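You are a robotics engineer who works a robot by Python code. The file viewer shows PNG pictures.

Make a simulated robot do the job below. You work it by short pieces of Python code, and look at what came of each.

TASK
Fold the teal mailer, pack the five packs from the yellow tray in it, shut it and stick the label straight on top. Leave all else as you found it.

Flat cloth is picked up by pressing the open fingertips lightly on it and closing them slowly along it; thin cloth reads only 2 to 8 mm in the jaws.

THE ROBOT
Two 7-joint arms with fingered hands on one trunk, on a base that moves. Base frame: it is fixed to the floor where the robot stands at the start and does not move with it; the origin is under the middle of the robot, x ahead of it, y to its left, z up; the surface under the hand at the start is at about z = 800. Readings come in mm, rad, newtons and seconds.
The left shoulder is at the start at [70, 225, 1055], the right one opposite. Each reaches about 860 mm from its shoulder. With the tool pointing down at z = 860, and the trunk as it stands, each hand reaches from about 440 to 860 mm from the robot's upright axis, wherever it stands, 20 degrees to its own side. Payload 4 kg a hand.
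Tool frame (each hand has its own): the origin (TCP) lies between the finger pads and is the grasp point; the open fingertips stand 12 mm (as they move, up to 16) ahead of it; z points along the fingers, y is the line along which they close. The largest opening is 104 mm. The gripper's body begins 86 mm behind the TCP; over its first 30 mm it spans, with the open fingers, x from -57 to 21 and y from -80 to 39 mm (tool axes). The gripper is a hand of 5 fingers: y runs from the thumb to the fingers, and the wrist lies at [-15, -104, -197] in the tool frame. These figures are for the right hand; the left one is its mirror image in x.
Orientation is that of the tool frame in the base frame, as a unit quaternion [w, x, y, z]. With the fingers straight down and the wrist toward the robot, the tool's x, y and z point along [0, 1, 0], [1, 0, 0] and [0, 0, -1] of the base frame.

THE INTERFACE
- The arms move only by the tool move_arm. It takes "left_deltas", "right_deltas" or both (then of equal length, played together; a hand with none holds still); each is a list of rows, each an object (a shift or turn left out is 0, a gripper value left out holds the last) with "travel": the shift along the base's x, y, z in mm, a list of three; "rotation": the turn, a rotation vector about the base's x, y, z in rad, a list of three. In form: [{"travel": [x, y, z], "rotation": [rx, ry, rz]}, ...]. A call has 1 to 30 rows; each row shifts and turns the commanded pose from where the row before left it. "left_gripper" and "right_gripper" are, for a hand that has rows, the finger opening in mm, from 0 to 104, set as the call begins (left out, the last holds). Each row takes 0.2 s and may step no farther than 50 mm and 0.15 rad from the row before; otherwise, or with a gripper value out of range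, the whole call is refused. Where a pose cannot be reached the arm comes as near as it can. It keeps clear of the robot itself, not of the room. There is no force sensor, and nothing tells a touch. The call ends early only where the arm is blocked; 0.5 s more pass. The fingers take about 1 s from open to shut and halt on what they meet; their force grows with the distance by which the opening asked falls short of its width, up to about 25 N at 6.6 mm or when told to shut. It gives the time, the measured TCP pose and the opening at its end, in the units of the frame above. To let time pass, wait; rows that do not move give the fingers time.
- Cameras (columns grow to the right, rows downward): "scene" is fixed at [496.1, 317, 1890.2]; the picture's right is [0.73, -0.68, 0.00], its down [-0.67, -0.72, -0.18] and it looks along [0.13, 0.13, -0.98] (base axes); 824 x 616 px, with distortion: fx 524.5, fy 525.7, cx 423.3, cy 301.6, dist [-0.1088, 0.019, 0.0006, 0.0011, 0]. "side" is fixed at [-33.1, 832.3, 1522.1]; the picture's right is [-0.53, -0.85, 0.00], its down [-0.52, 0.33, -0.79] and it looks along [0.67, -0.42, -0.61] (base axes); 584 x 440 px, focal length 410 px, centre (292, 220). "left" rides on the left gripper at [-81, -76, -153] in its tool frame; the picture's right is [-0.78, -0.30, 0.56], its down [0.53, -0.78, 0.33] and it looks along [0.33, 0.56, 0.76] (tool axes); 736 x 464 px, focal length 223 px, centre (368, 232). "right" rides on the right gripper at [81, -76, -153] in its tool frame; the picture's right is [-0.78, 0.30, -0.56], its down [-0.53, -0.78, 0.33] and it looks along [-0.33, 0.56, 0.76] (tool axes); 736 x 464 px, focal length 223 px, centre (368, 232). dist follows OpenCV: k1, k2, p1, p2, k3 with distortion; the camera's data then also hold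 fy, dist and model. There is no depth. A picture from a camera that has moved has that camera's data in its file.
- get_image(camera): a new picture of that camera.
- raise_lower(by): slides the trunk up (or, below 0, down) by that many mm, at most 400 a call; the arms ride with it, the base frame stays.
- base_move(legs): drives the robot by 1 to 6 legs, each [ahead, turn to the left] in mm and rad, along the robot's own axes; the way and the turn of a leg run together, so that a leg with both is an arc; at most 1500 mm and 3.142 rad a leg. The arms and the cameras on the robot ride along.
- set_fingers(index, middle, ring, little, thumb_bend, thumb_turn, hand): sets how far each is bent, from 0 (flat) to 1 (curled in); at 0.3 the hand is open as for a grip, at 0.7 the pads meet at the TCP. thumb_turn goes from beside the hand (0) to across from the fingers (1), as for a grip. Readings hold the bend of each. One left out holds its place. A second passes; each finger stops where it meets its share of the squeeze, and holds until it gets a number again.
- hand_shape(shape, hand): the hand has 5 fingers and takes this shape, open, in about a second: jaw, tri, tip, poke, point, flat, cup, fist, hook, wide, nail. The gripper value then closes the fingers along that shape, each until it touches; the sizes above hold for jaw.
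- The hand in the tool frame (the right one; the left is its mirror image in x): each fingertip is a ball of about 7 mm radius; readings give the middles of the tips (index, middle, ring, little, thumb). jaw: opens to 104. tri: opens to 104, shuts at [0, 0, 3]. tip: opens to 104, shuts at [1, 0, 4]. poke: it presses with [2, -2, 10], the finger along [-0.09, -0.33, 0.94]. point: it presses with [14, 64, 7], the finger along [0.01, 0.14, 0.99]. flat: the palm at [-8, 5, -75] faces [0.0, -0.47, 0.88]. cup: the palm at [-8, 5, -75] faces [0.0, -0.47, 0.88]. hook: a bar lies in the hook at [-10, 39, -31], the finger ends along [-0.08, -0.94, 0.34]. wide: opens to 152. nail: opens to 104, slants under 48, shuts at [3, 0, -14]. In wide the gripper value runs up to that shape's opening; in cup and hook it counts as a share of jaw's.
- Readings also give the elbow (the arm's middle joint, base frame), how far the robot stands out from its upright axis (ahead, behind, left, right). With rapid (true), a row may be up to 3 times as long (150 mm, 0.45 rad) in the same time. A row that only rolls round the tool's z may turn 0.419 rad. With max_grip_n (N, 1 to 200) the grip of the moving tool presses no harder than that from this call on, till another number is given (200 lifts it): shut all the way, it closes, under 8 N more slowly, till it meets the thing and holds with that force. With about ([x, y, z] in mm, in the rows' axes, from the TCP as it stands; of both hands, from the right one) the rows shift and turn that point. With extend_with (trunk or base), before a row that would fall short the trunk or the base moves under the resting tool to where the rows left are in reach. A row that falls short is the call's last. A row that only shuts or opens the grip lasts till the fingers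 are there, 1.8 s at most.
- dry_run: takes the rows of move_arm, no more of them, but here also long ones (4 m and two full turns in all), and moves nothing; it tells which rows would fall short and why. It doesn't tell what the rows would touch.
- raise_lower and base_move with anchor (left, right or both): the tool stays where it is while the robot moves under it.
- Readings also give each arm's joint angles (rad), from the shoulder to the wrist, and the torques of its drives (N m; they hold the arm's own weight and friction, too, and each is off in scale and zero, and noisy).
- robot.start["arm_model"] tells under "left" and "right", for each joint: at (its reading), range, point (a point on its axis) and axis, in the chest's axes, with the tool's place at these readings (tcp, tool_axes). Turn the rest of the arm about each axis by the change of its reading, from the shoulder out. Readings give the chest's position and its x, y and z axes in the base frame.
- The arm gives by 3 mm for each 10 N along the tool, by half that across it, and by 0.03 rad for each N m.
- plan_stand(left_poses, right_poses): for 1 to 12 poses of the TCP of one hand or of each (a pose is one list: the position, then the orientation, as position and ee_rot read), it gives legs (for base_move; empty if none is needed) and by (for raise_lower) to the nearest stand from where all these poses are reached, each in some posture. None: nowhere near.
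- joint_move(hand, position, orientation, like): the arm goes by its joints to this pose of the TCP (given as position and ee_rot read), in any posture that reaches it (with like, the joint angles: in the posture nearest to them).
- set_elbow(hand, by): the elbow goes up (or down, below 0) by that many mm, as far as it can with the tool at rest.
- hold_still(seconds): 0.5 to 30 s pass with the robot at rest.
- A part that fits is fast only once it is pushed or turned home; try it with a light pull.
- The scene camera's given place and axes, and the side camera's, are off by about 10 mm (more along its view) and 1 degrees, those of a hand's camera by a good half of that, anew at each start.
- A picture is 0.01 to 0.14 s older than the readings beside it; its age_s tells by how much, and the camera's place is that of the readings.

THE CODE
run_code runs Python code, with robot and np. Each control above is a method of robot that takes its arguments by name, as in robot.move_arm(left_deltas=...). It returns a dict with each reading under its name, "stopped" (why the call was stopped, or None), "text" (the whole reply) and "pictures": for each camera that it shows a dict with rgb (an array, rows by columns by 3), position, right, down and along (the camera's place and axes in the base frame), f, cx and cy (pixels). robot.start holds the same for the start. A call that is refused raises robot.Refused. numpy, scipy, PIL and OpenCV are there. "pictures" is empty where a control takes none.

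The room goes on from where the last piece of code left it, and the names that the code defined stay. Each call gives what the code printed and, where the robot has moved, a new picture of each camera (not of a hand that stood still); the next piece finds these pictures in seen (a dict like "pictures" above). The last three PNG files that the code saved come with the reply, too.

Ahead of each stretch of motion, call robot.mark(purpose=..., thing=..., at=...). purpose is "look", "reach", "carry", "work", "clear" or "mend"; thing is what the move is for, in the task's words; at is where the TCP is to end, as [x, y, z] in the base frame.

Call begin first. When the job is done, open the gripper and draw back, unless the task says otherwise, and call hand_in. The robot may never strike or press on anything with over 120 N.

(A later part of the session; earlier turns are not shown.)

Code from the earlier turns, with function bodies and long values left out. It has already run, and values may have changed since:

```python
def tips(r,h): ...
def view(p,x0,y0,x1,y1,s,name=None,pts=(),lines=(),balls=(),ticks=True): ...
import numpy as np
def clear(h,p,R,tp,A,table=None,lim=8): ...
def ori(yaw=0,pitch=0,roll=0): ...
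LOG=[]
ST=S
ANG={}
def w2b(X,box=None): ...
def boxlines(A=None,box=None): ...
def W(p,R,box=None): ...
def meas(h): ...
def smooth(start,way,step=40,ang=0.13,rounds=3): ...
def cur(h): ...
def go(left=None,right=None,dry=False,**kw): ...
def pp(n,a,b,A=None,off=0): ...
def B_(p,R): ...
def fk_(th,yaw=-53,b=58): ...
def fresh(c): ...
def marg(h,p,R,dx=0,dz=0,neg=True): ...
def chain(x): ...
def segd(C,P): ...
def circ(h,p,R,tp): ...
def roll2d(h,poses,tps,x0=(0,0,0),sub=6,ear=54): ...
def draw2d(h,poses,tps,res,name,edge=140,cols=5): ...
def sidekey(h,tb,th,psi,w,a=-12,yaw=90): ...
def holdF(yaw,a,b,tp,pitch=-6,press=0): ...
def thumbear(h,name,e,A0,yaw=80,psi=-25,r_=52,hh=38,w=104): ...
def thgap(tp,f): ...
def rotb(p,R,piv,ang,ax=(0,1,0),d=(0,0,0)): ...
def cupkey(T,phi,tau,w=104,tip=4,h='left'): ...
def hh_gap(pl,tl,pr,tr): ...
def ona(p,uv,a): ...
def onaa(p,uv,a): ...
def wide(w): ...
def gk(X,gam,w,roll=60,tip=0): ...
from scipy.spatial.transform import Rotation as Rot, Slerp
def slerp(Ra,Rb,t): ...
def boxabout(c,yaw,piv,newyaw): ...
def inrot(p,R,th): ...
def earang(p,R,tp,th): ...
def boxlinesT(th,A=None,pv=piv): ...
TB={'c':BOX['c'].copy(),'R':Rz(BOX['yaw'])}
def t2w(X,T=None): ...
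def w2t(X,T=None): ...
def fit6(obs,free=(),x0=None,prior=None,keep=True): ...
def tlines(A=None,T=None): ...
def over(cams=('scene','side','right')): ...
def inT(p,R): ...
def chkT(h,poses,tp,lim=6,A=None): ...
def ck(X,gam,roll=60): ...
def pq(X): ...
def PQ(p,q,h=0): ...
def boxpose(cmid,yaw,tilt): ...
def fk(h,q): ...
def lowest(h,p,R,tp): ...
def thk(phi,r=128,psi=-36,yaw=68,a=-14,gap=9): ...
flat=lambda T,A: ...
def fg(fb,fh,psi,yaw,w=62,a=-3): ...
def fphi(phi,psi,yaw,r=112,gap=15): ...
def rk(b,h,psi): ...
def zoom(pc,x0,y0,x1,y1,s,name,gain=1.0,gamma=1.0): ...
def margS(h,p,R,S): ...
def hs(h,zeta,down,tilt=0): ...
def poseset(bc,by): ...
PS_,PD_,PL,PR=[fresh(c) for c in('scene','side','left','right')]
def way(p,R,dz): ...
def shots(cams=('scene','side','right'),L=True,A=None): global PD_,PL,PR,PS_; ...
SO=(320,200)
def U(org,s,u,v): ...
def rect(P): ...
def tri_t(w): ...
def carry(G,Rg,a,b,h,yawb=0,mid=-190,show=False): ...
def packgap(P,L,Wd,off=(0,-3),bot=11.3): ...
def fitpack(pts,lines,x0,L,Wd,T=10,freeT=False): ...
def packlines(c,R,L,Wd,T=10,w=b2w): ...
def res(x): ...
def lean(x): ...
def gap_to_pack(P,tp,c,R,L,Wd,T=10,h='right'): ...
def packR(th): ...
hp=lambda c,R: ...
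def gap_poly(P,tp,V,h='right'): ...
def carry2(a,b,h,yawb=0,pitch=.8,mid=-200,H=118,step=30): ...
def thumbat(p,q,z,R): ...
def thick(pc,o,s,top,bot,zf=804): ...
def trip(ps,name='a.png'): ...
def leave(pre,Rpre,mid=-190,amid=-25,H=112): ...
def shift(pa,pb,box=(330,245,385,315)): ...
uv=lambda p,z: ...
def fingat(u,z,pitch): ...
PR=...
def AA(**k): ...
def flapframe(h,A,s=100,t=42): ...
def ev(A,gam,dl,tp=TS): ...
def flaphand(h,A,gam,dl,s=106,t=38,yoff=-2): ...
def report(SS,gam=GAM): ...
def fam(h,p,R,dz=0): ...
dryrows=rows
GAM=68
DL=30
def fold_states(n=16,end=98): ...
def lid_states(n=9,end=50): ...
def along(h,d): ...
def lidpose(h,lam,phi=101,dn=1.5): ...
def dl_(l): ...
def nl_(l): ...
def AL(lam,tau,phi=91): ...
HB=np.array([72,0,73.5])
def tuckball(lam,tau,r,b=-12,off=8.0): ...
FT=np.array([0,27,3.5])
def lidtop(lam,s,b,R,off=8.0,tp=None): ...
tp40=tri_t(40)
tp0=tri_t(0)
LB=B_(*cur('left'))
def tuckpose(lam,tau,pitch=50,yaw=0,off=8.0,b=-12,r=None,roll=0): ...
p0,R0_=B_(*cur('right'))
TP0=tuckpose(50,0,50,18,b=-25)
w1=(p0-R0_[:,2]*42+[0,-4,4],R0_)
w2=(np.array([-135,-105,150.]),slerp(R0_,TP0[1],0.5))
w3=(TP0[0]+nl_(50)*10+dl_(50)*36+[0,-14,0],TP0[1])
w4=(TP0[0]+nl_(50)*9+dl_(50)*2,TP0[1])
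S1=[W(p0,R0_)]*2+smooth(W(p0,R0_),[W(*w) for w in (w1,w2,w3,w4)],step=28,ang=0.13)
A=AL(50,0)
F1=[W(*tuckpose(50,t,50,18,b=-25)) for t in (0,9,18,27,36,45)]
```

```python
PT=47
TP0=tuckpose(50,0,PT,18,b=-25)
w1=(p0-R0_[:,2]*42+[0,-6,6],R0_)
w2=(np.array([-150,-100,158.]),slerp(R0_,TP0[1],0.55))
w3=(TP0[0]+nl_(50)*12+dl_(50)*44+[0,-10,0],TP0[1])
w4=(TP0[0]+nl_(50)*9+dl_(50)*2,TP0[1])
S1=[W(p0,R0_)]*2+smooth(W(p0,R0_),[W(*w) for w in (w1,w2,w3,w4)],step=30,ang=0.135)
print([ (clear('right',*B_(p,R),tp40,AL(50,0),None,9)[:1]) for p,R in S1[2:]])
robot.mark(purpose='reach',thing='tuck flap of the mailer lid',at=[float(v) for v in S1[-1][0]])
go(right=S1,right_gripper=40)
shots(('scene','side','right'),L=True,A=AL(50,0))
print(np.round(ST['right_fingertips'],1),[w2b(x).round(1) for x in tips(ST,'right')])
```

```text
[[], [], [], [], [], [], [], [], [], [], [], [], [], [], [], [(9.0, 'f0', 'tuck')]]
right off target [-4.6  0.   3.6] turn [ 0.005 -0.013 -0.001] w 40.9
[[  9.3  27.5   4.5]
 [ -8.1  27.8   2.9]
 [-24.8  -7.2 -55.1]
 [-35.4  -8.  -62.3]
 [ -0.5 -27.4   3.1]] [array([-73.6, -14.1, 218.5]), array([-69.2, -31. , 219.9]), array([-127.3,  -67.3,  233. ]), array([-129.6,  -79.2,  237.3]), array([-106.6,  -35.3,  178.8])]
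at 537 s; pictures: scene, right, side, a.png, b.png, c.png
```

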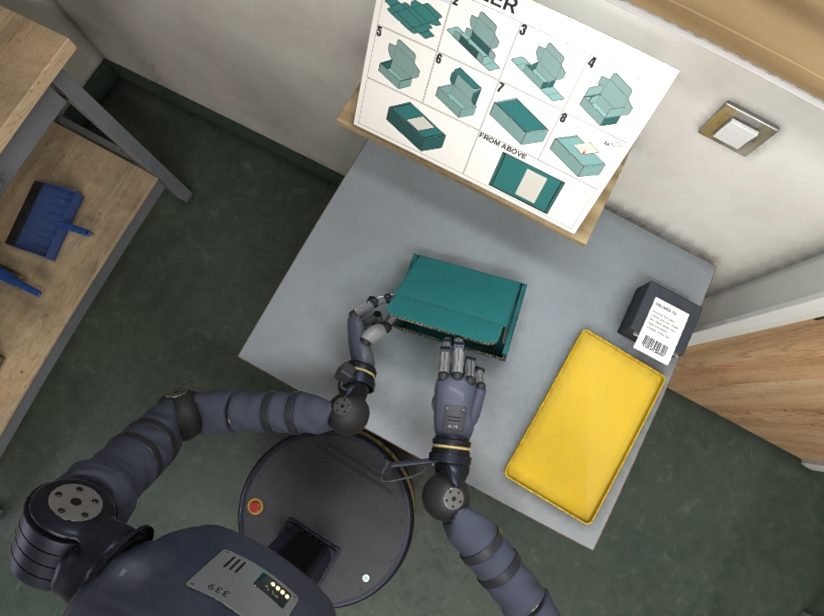

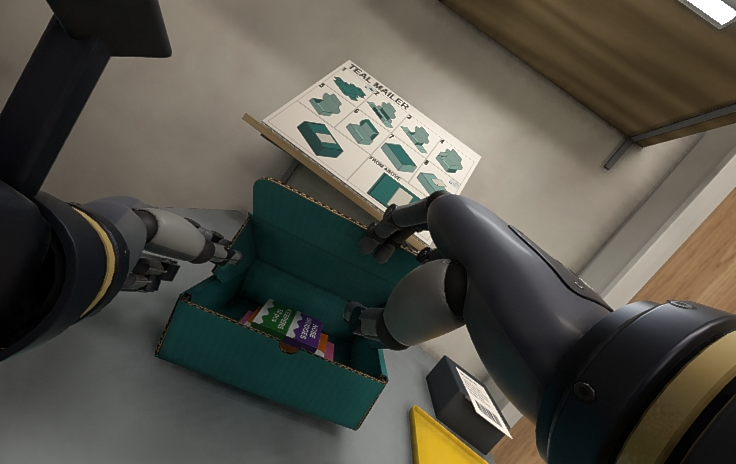

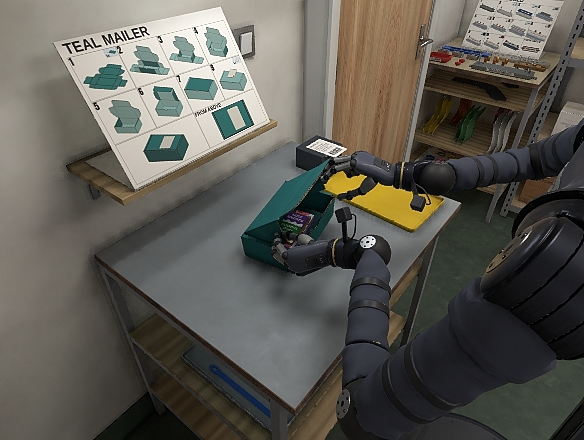

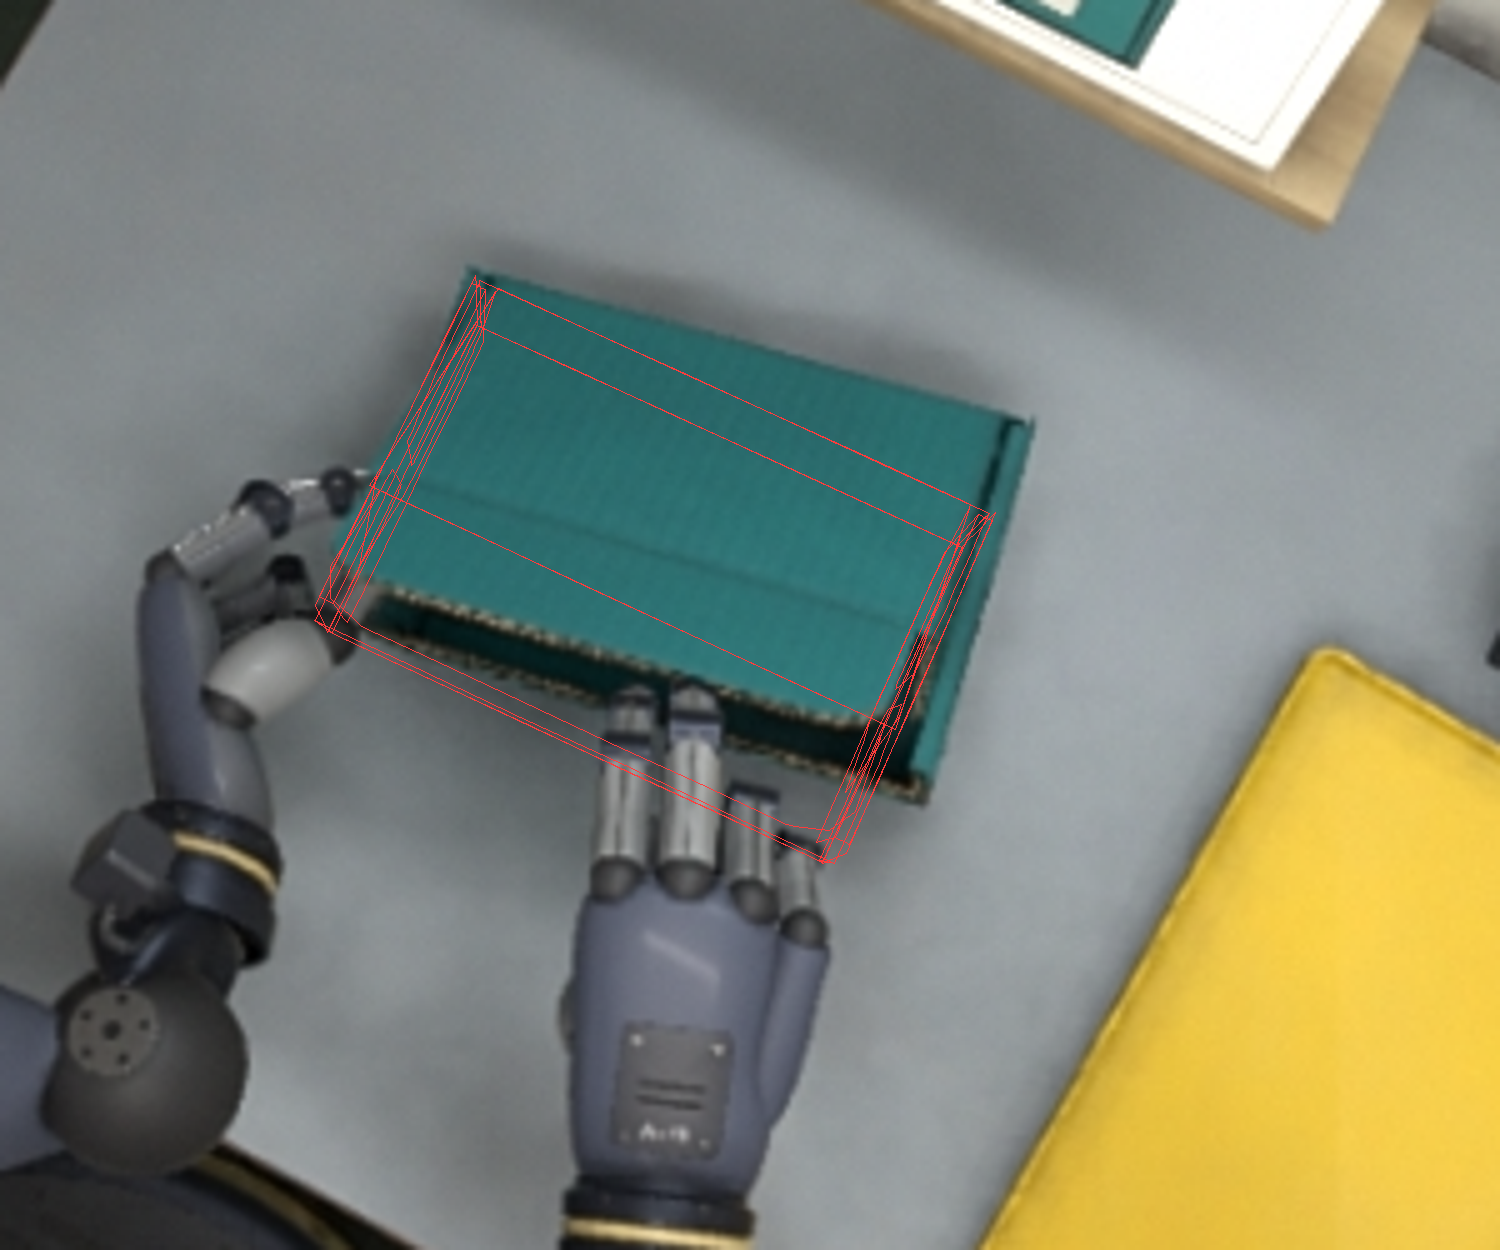

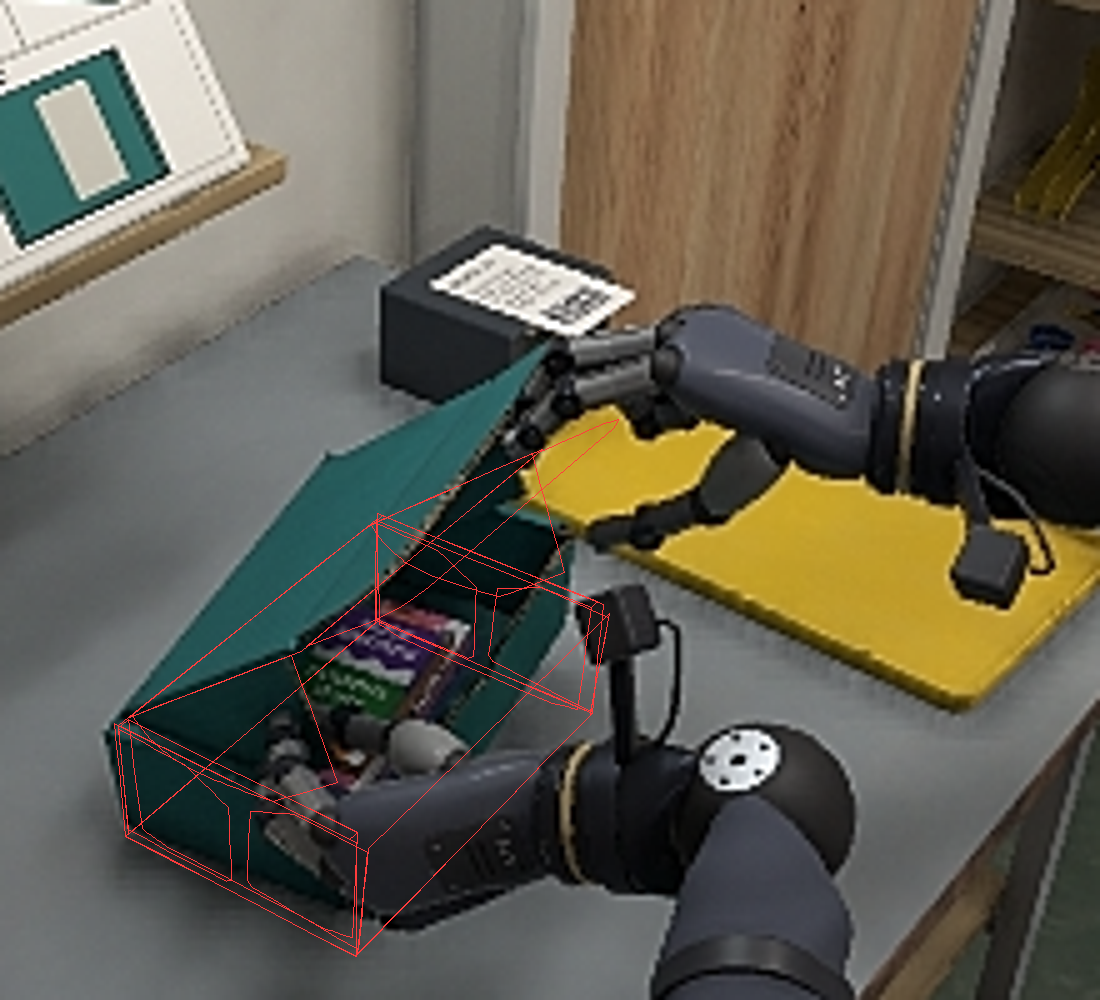

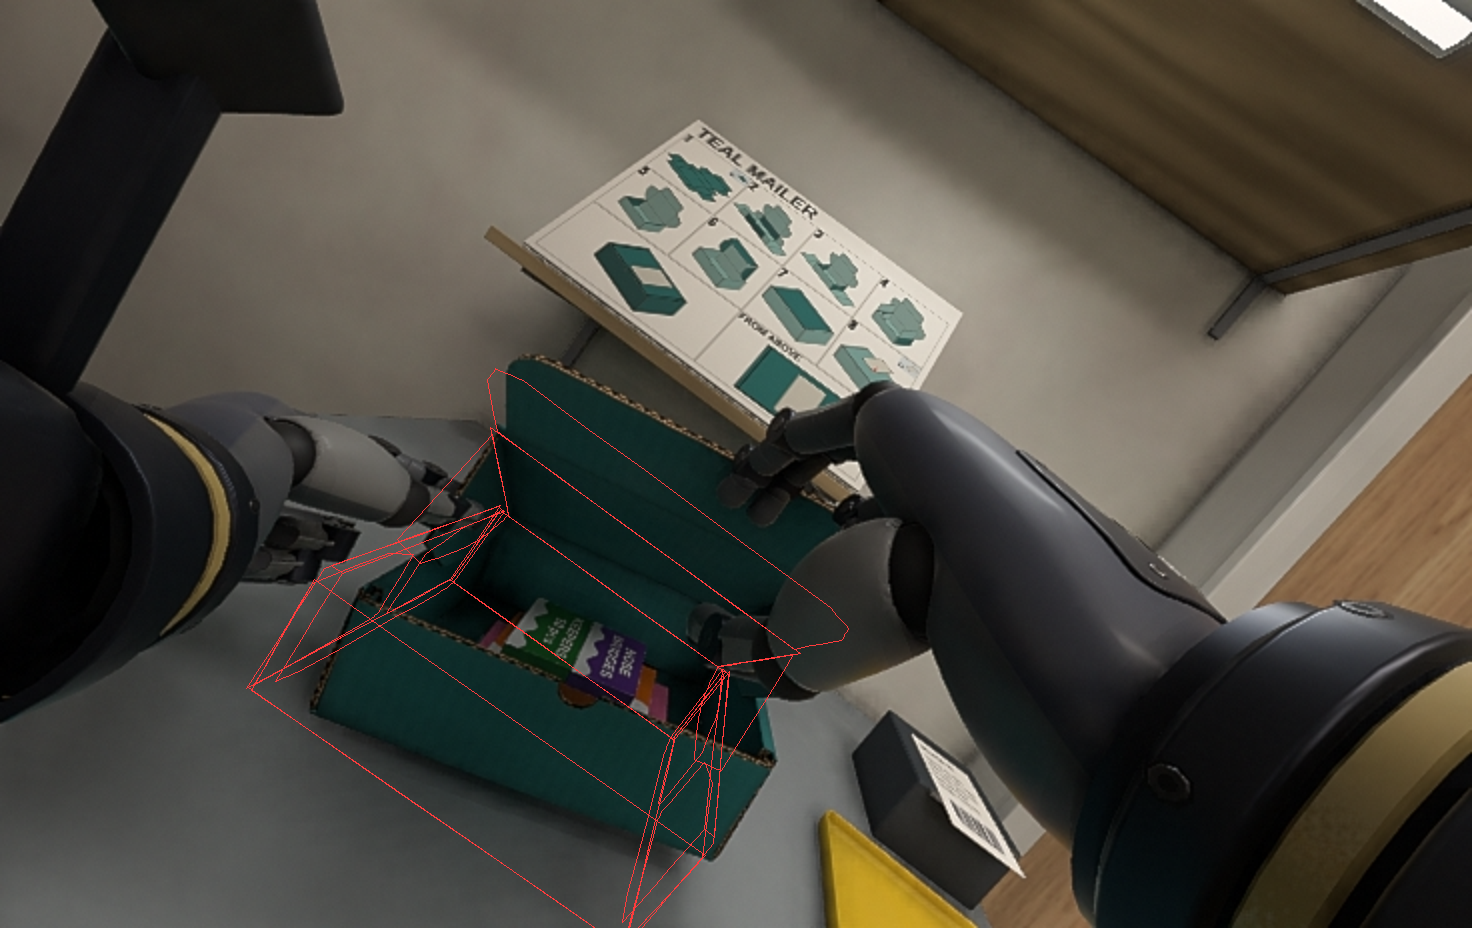

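```python
ANG.update(B=90,lid=45,tuck=0,dR=91,dL=95)
zoom(PR,140,160,400,440,5,'a.png',1.3,0.8); zoom(PL,180,200,560,464,4,'b.png',1.3,0.8); zoom(PD_,230,140,360,290,8,'c.png',1.2,0.8)
print(meas('right')[0]-cur('right')[0],meas('left')[0]-cur('left')[0])
r=robot.hold_still(seconds=0.5) if False else None
print(ST['right_joint torques'],ST['left_joint torques'],ST['left_gripper_width'])
```

```text
[-4.57549904  0.02591654  3.60490581] [ 1.03108867 -0.08448729  0.41104601]
[8.04, 3.55, 6.61, 5.12, -0.57, -0.11, 0.08] [7.8, -2.06, 1.16, 5.36, -0.29, 0.03, -0.26] 0.0
at 537 s; pictures: a.png, b.png, c.png
```

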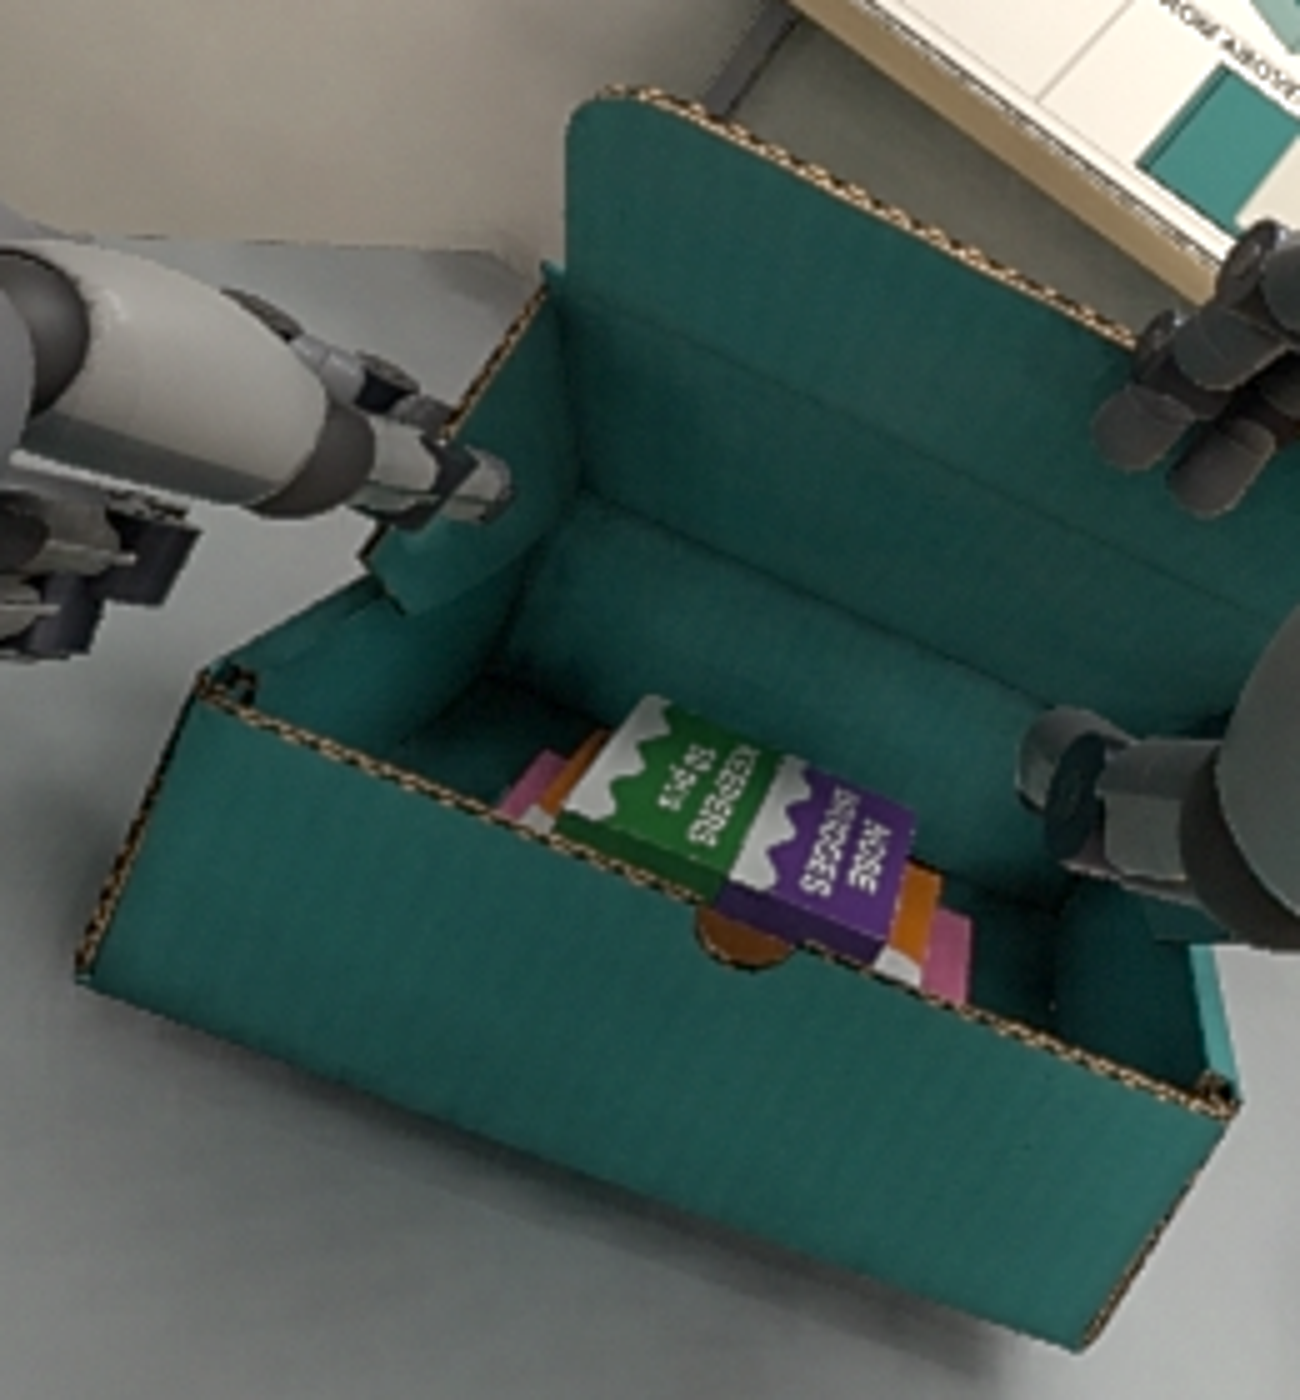

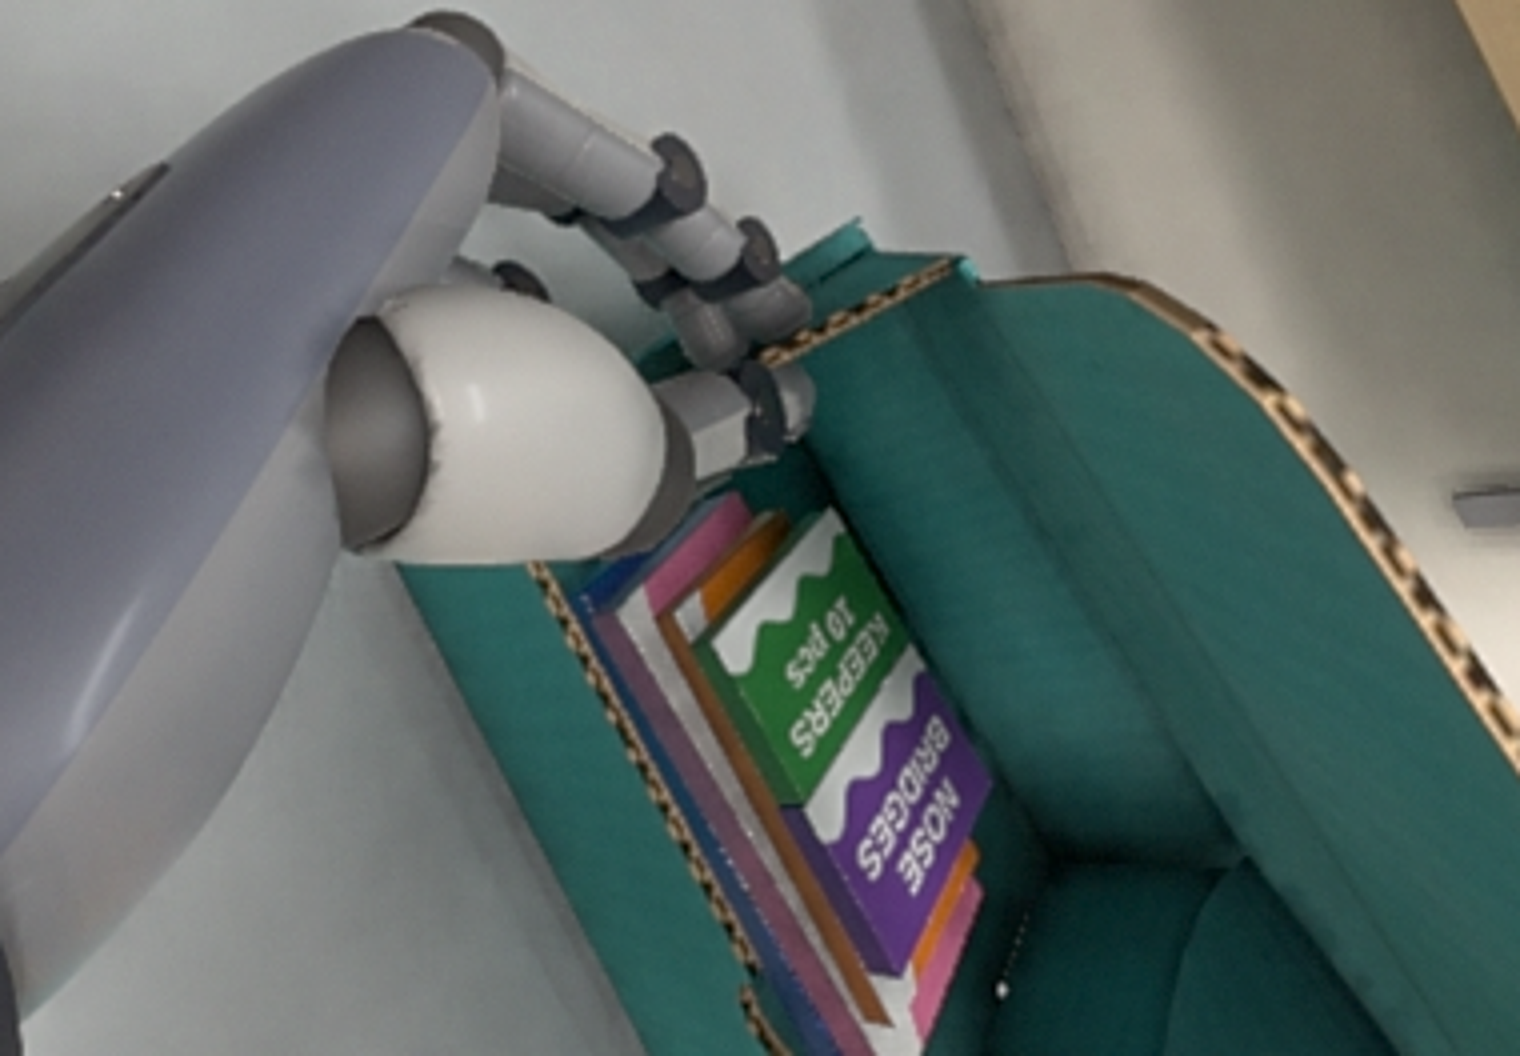

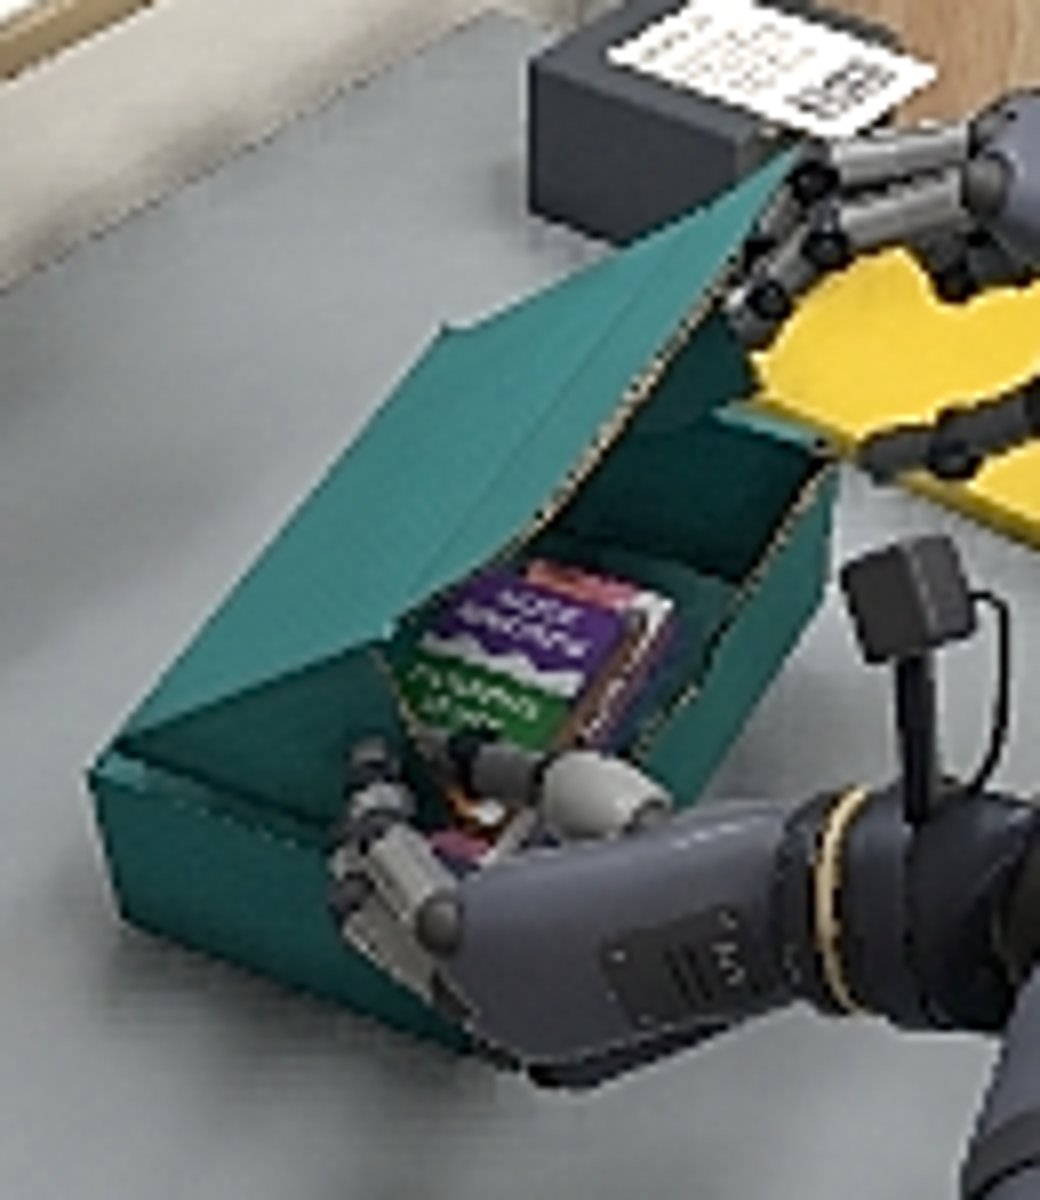

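```python
obs=[(PS_,SO,5,[('B',144.5,110,470,268),('B',144.5,-110,1035,418),('F',-144.5,-110,928,800),('lid',284.5,-102,922,633)]),
(PR,(140,160),5,[('F',-72,110,80,975),('F',-72,-110,1082,1350),('F',-144.5,110,200,680),('F',-144.5,-110,1238,1108),('lid',284.5,102,546,266),('tuck',351,78,640,92)]),
(PD_,(230,140),8,[('B',144.5,110,90,772),('B',144.5,-110,445,326),('B',72,110,122,915),('F',-144.5,-110,836,456),('F',-72,-110,828,590),('lid',284.5,102,375,640)]),
(PL,(180,200),4,[('B',144.5,110,860,220),('lid',284.5,102,965,258)])]
x=fit6(obs,free=('lid','tuck','B','F'),x0=[672,405,800,31,0,0])
for c in [(72,110),(72,-110),(-72,110),(-72,-110)]: print(c,t2w(pp('floor',*c),TB).round(1))
view(PS_,320,200,620,450,5,'a.png',lines=boxlines())
view(PR,140,160,460,440,4,'b.png',lines=boxlines())
```

```text
pose [ 6.822e+02  3.910e+02  8.201e+02  2.970e+01 -8.900e+00  7.000e-01] {'lid': 51.7, 'tuck': -4.5, 'B': 88.9, 'F': 86.1} res [2.6 1.7 2.7 1.6 0.9 1.6 0.6 1.2 2.6 2.8 2.  0.4 2.4 2.  0.6 1.6 2.1 1.7]
(72, 110) [690.6 521.1 803.2]
(72, -110) [798.7 332.5 837.2]
(-72, 110) [565.6 449.7 805. ]
(-72, -110) [673.6 261.1 839.1]
at 537 s; pictures: a.png, b.png
```

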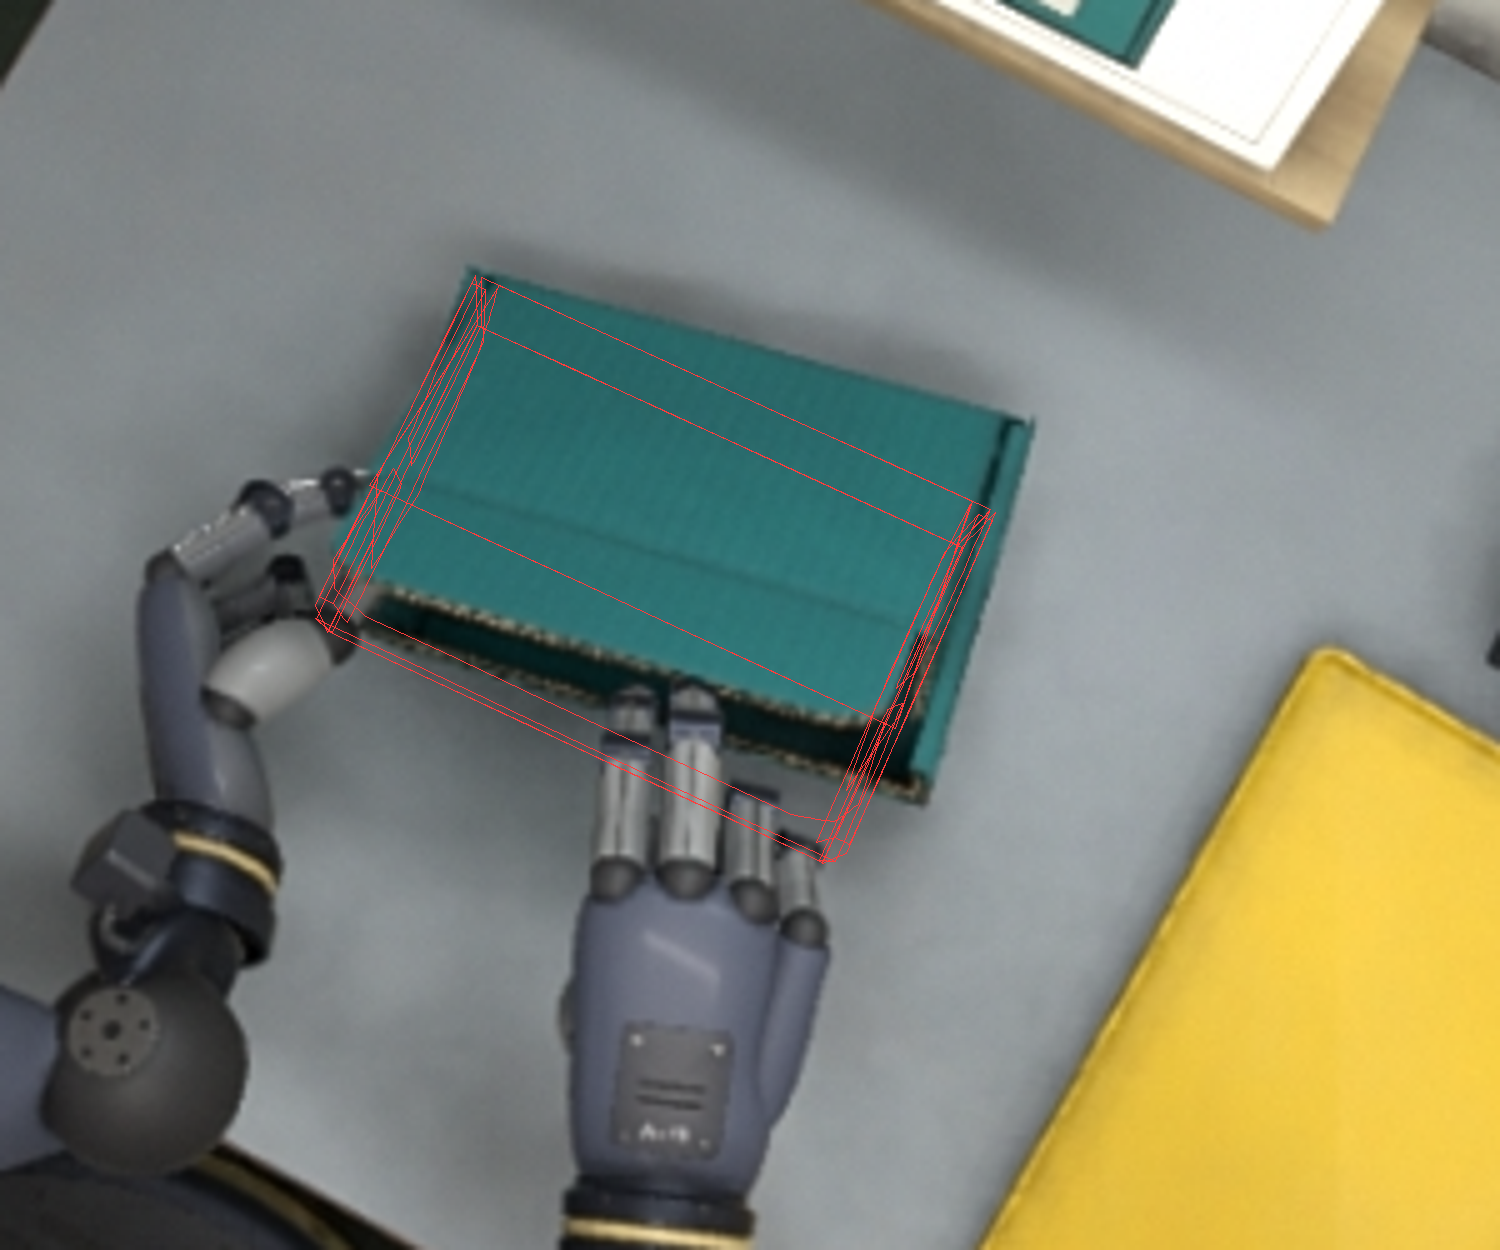

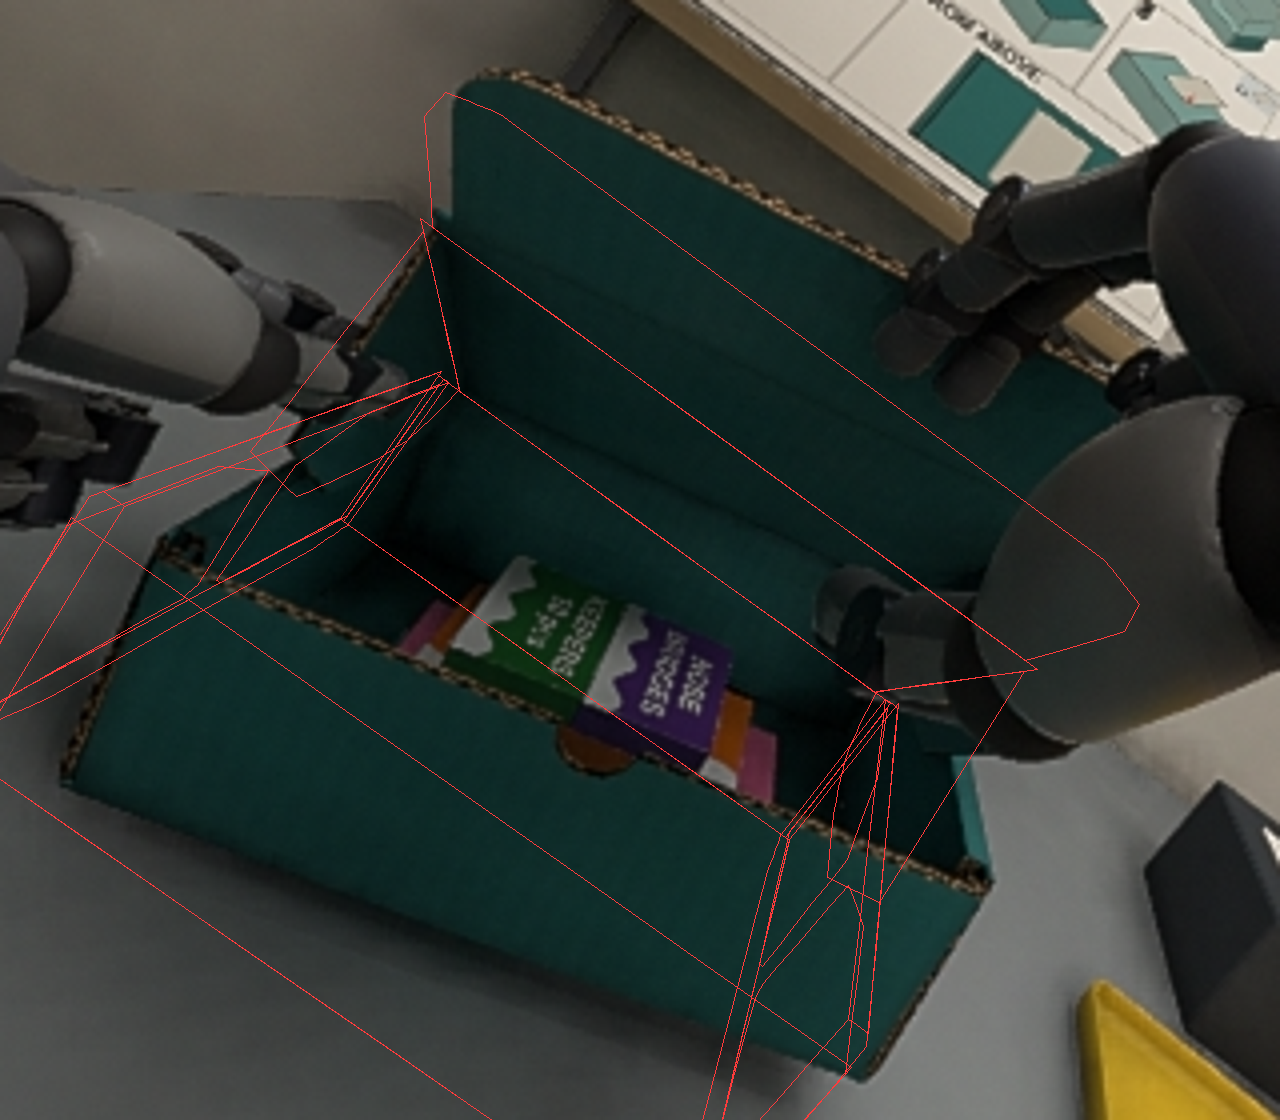

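```python
def w2t(p,R): return TB['R'].T@(p-TB['c']),TB['R'].T@R
print(TB['c'],ANG)
pr,Rr=w2t(*meas('right')); print(pr.round(1), clear('right',pr,Rr,tp40,ANG,None,20)[:5])
print([ (TB['R'].T@(x-TB['c'])).round(1) for x in tips(ST,'right')], pp('tuck',351,-20).round(1))
pl,Rl=w2t(*meas('left')); print(pl.round(1),Rl.round(2)); print([ (TB['R'].T@(x-TB['c'])).round(1) for x in tips(ST,'left')])
for phi in (85,90,95,101):
    A=AA(dL=phi); p,R=flaphand('left',A,GAM,DL); print(phi,p.round(1),np.degrees(Rot.from_matrix(R@Rl.T).as_rotvec()).round(1))
print(GAM,DL)
for r in LOG[-3:]:
    print(r['time'],r['left_joint torques'],r['right_joint torques'],r['left_position'],r['right_position'])
zoom(PR,330,180,450,290,10,'a.png',1.6,0.7); zoom(PS_,425,315,495,375,16,'b.png',1.1,0.9); zoom(PD_,305,145,365,195,18,'c.png',1.2,0.8)
```

```text
[682.20599843 390.96177784 820.13282341] {'B': np.float64(88.89472100590044), 'lid': np.float64(51.72980295124999), 'dL': 95, 'dR': 91, 'eBL': 90, 'eBR': 90, 'F': np.float64(86.06076139193821), 'eFL': 90, 'eFR': 90, 'oL': 90, 'sL': 90, 'iL': 90, 'oR': 90, 'sR': 90, 'iR': 90, 'tuck': np.float64(-4.515952775386653)}
[-111.9  -27.5  177.3] [(0.9, 'f1', 'tuck'), (5.8, 'f0', 'tuck'), (17.7, 'f2', 'tuck')]
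[array([-92.5, -17.1, 196.7]), array([-90.1, -34.3, 195.4]), array([-152.4,  -64.8,  203.2]), array([-156.2,  -76.8,  205.6]), array([-127.3,  -27.6,  154.5])] [-82.7 -20.  208.4]
[-38.7 104.1 108.7] [[-0.31  0.47  0.83]
 [ 0.01  0.87 -0.49]
 [-0.95 -0.14 -0.27]]
[array([-30.6, 107.2, 114. ]), array([-33.7, 109.3,  98.5]), array([-102.7,  133.4,  103.4]), array([-111.6,  133.9,   93.6]), array([-39.1,  94.6, 110.9])]
85 [-34.3 108.8 112.3] [ 2.9 -0.4 -3.7]
90 [-34.6 105.5 112. ] [-1.  -0.4 -0.5]
95 [-34.7 102.1 111.8] [-4.8 -0.5  2.7]
101 [-34.6  98.  112. ] [-9.5 -0.5  6.5]
68 30
530.6 [14.23, -3.16, 5.31, 5.14, -0.77, 1.09, -0.09] [9.46, -0.04, 4.04, 8.22, -0.1, 0.69, 0.04] [606.1, 486.9, 946.4] [684.0, 300.9, 947.5]
531.9 [10.36, -2.6, 1.72, 7.01, -0.99, 1.32, -0.13] [7.04, -0.17, 2.08, 9.71, -0.48, 0.78, 0.06] [589.2, 479.7, 911.6] [664.5, 294.9, 913.0]
537.0 [7.8, -2.06, 1.16, 5.36, -0.29, 0.03, -0.26] [8.04, 3.55, 6.61, 5.12, -0.57, -0.11, 0.08] [590.3, 476.3, 911.9] [586.9, 336.9, 1001.0]
at 537 s; pictures: a.png, b.png, c.png
```

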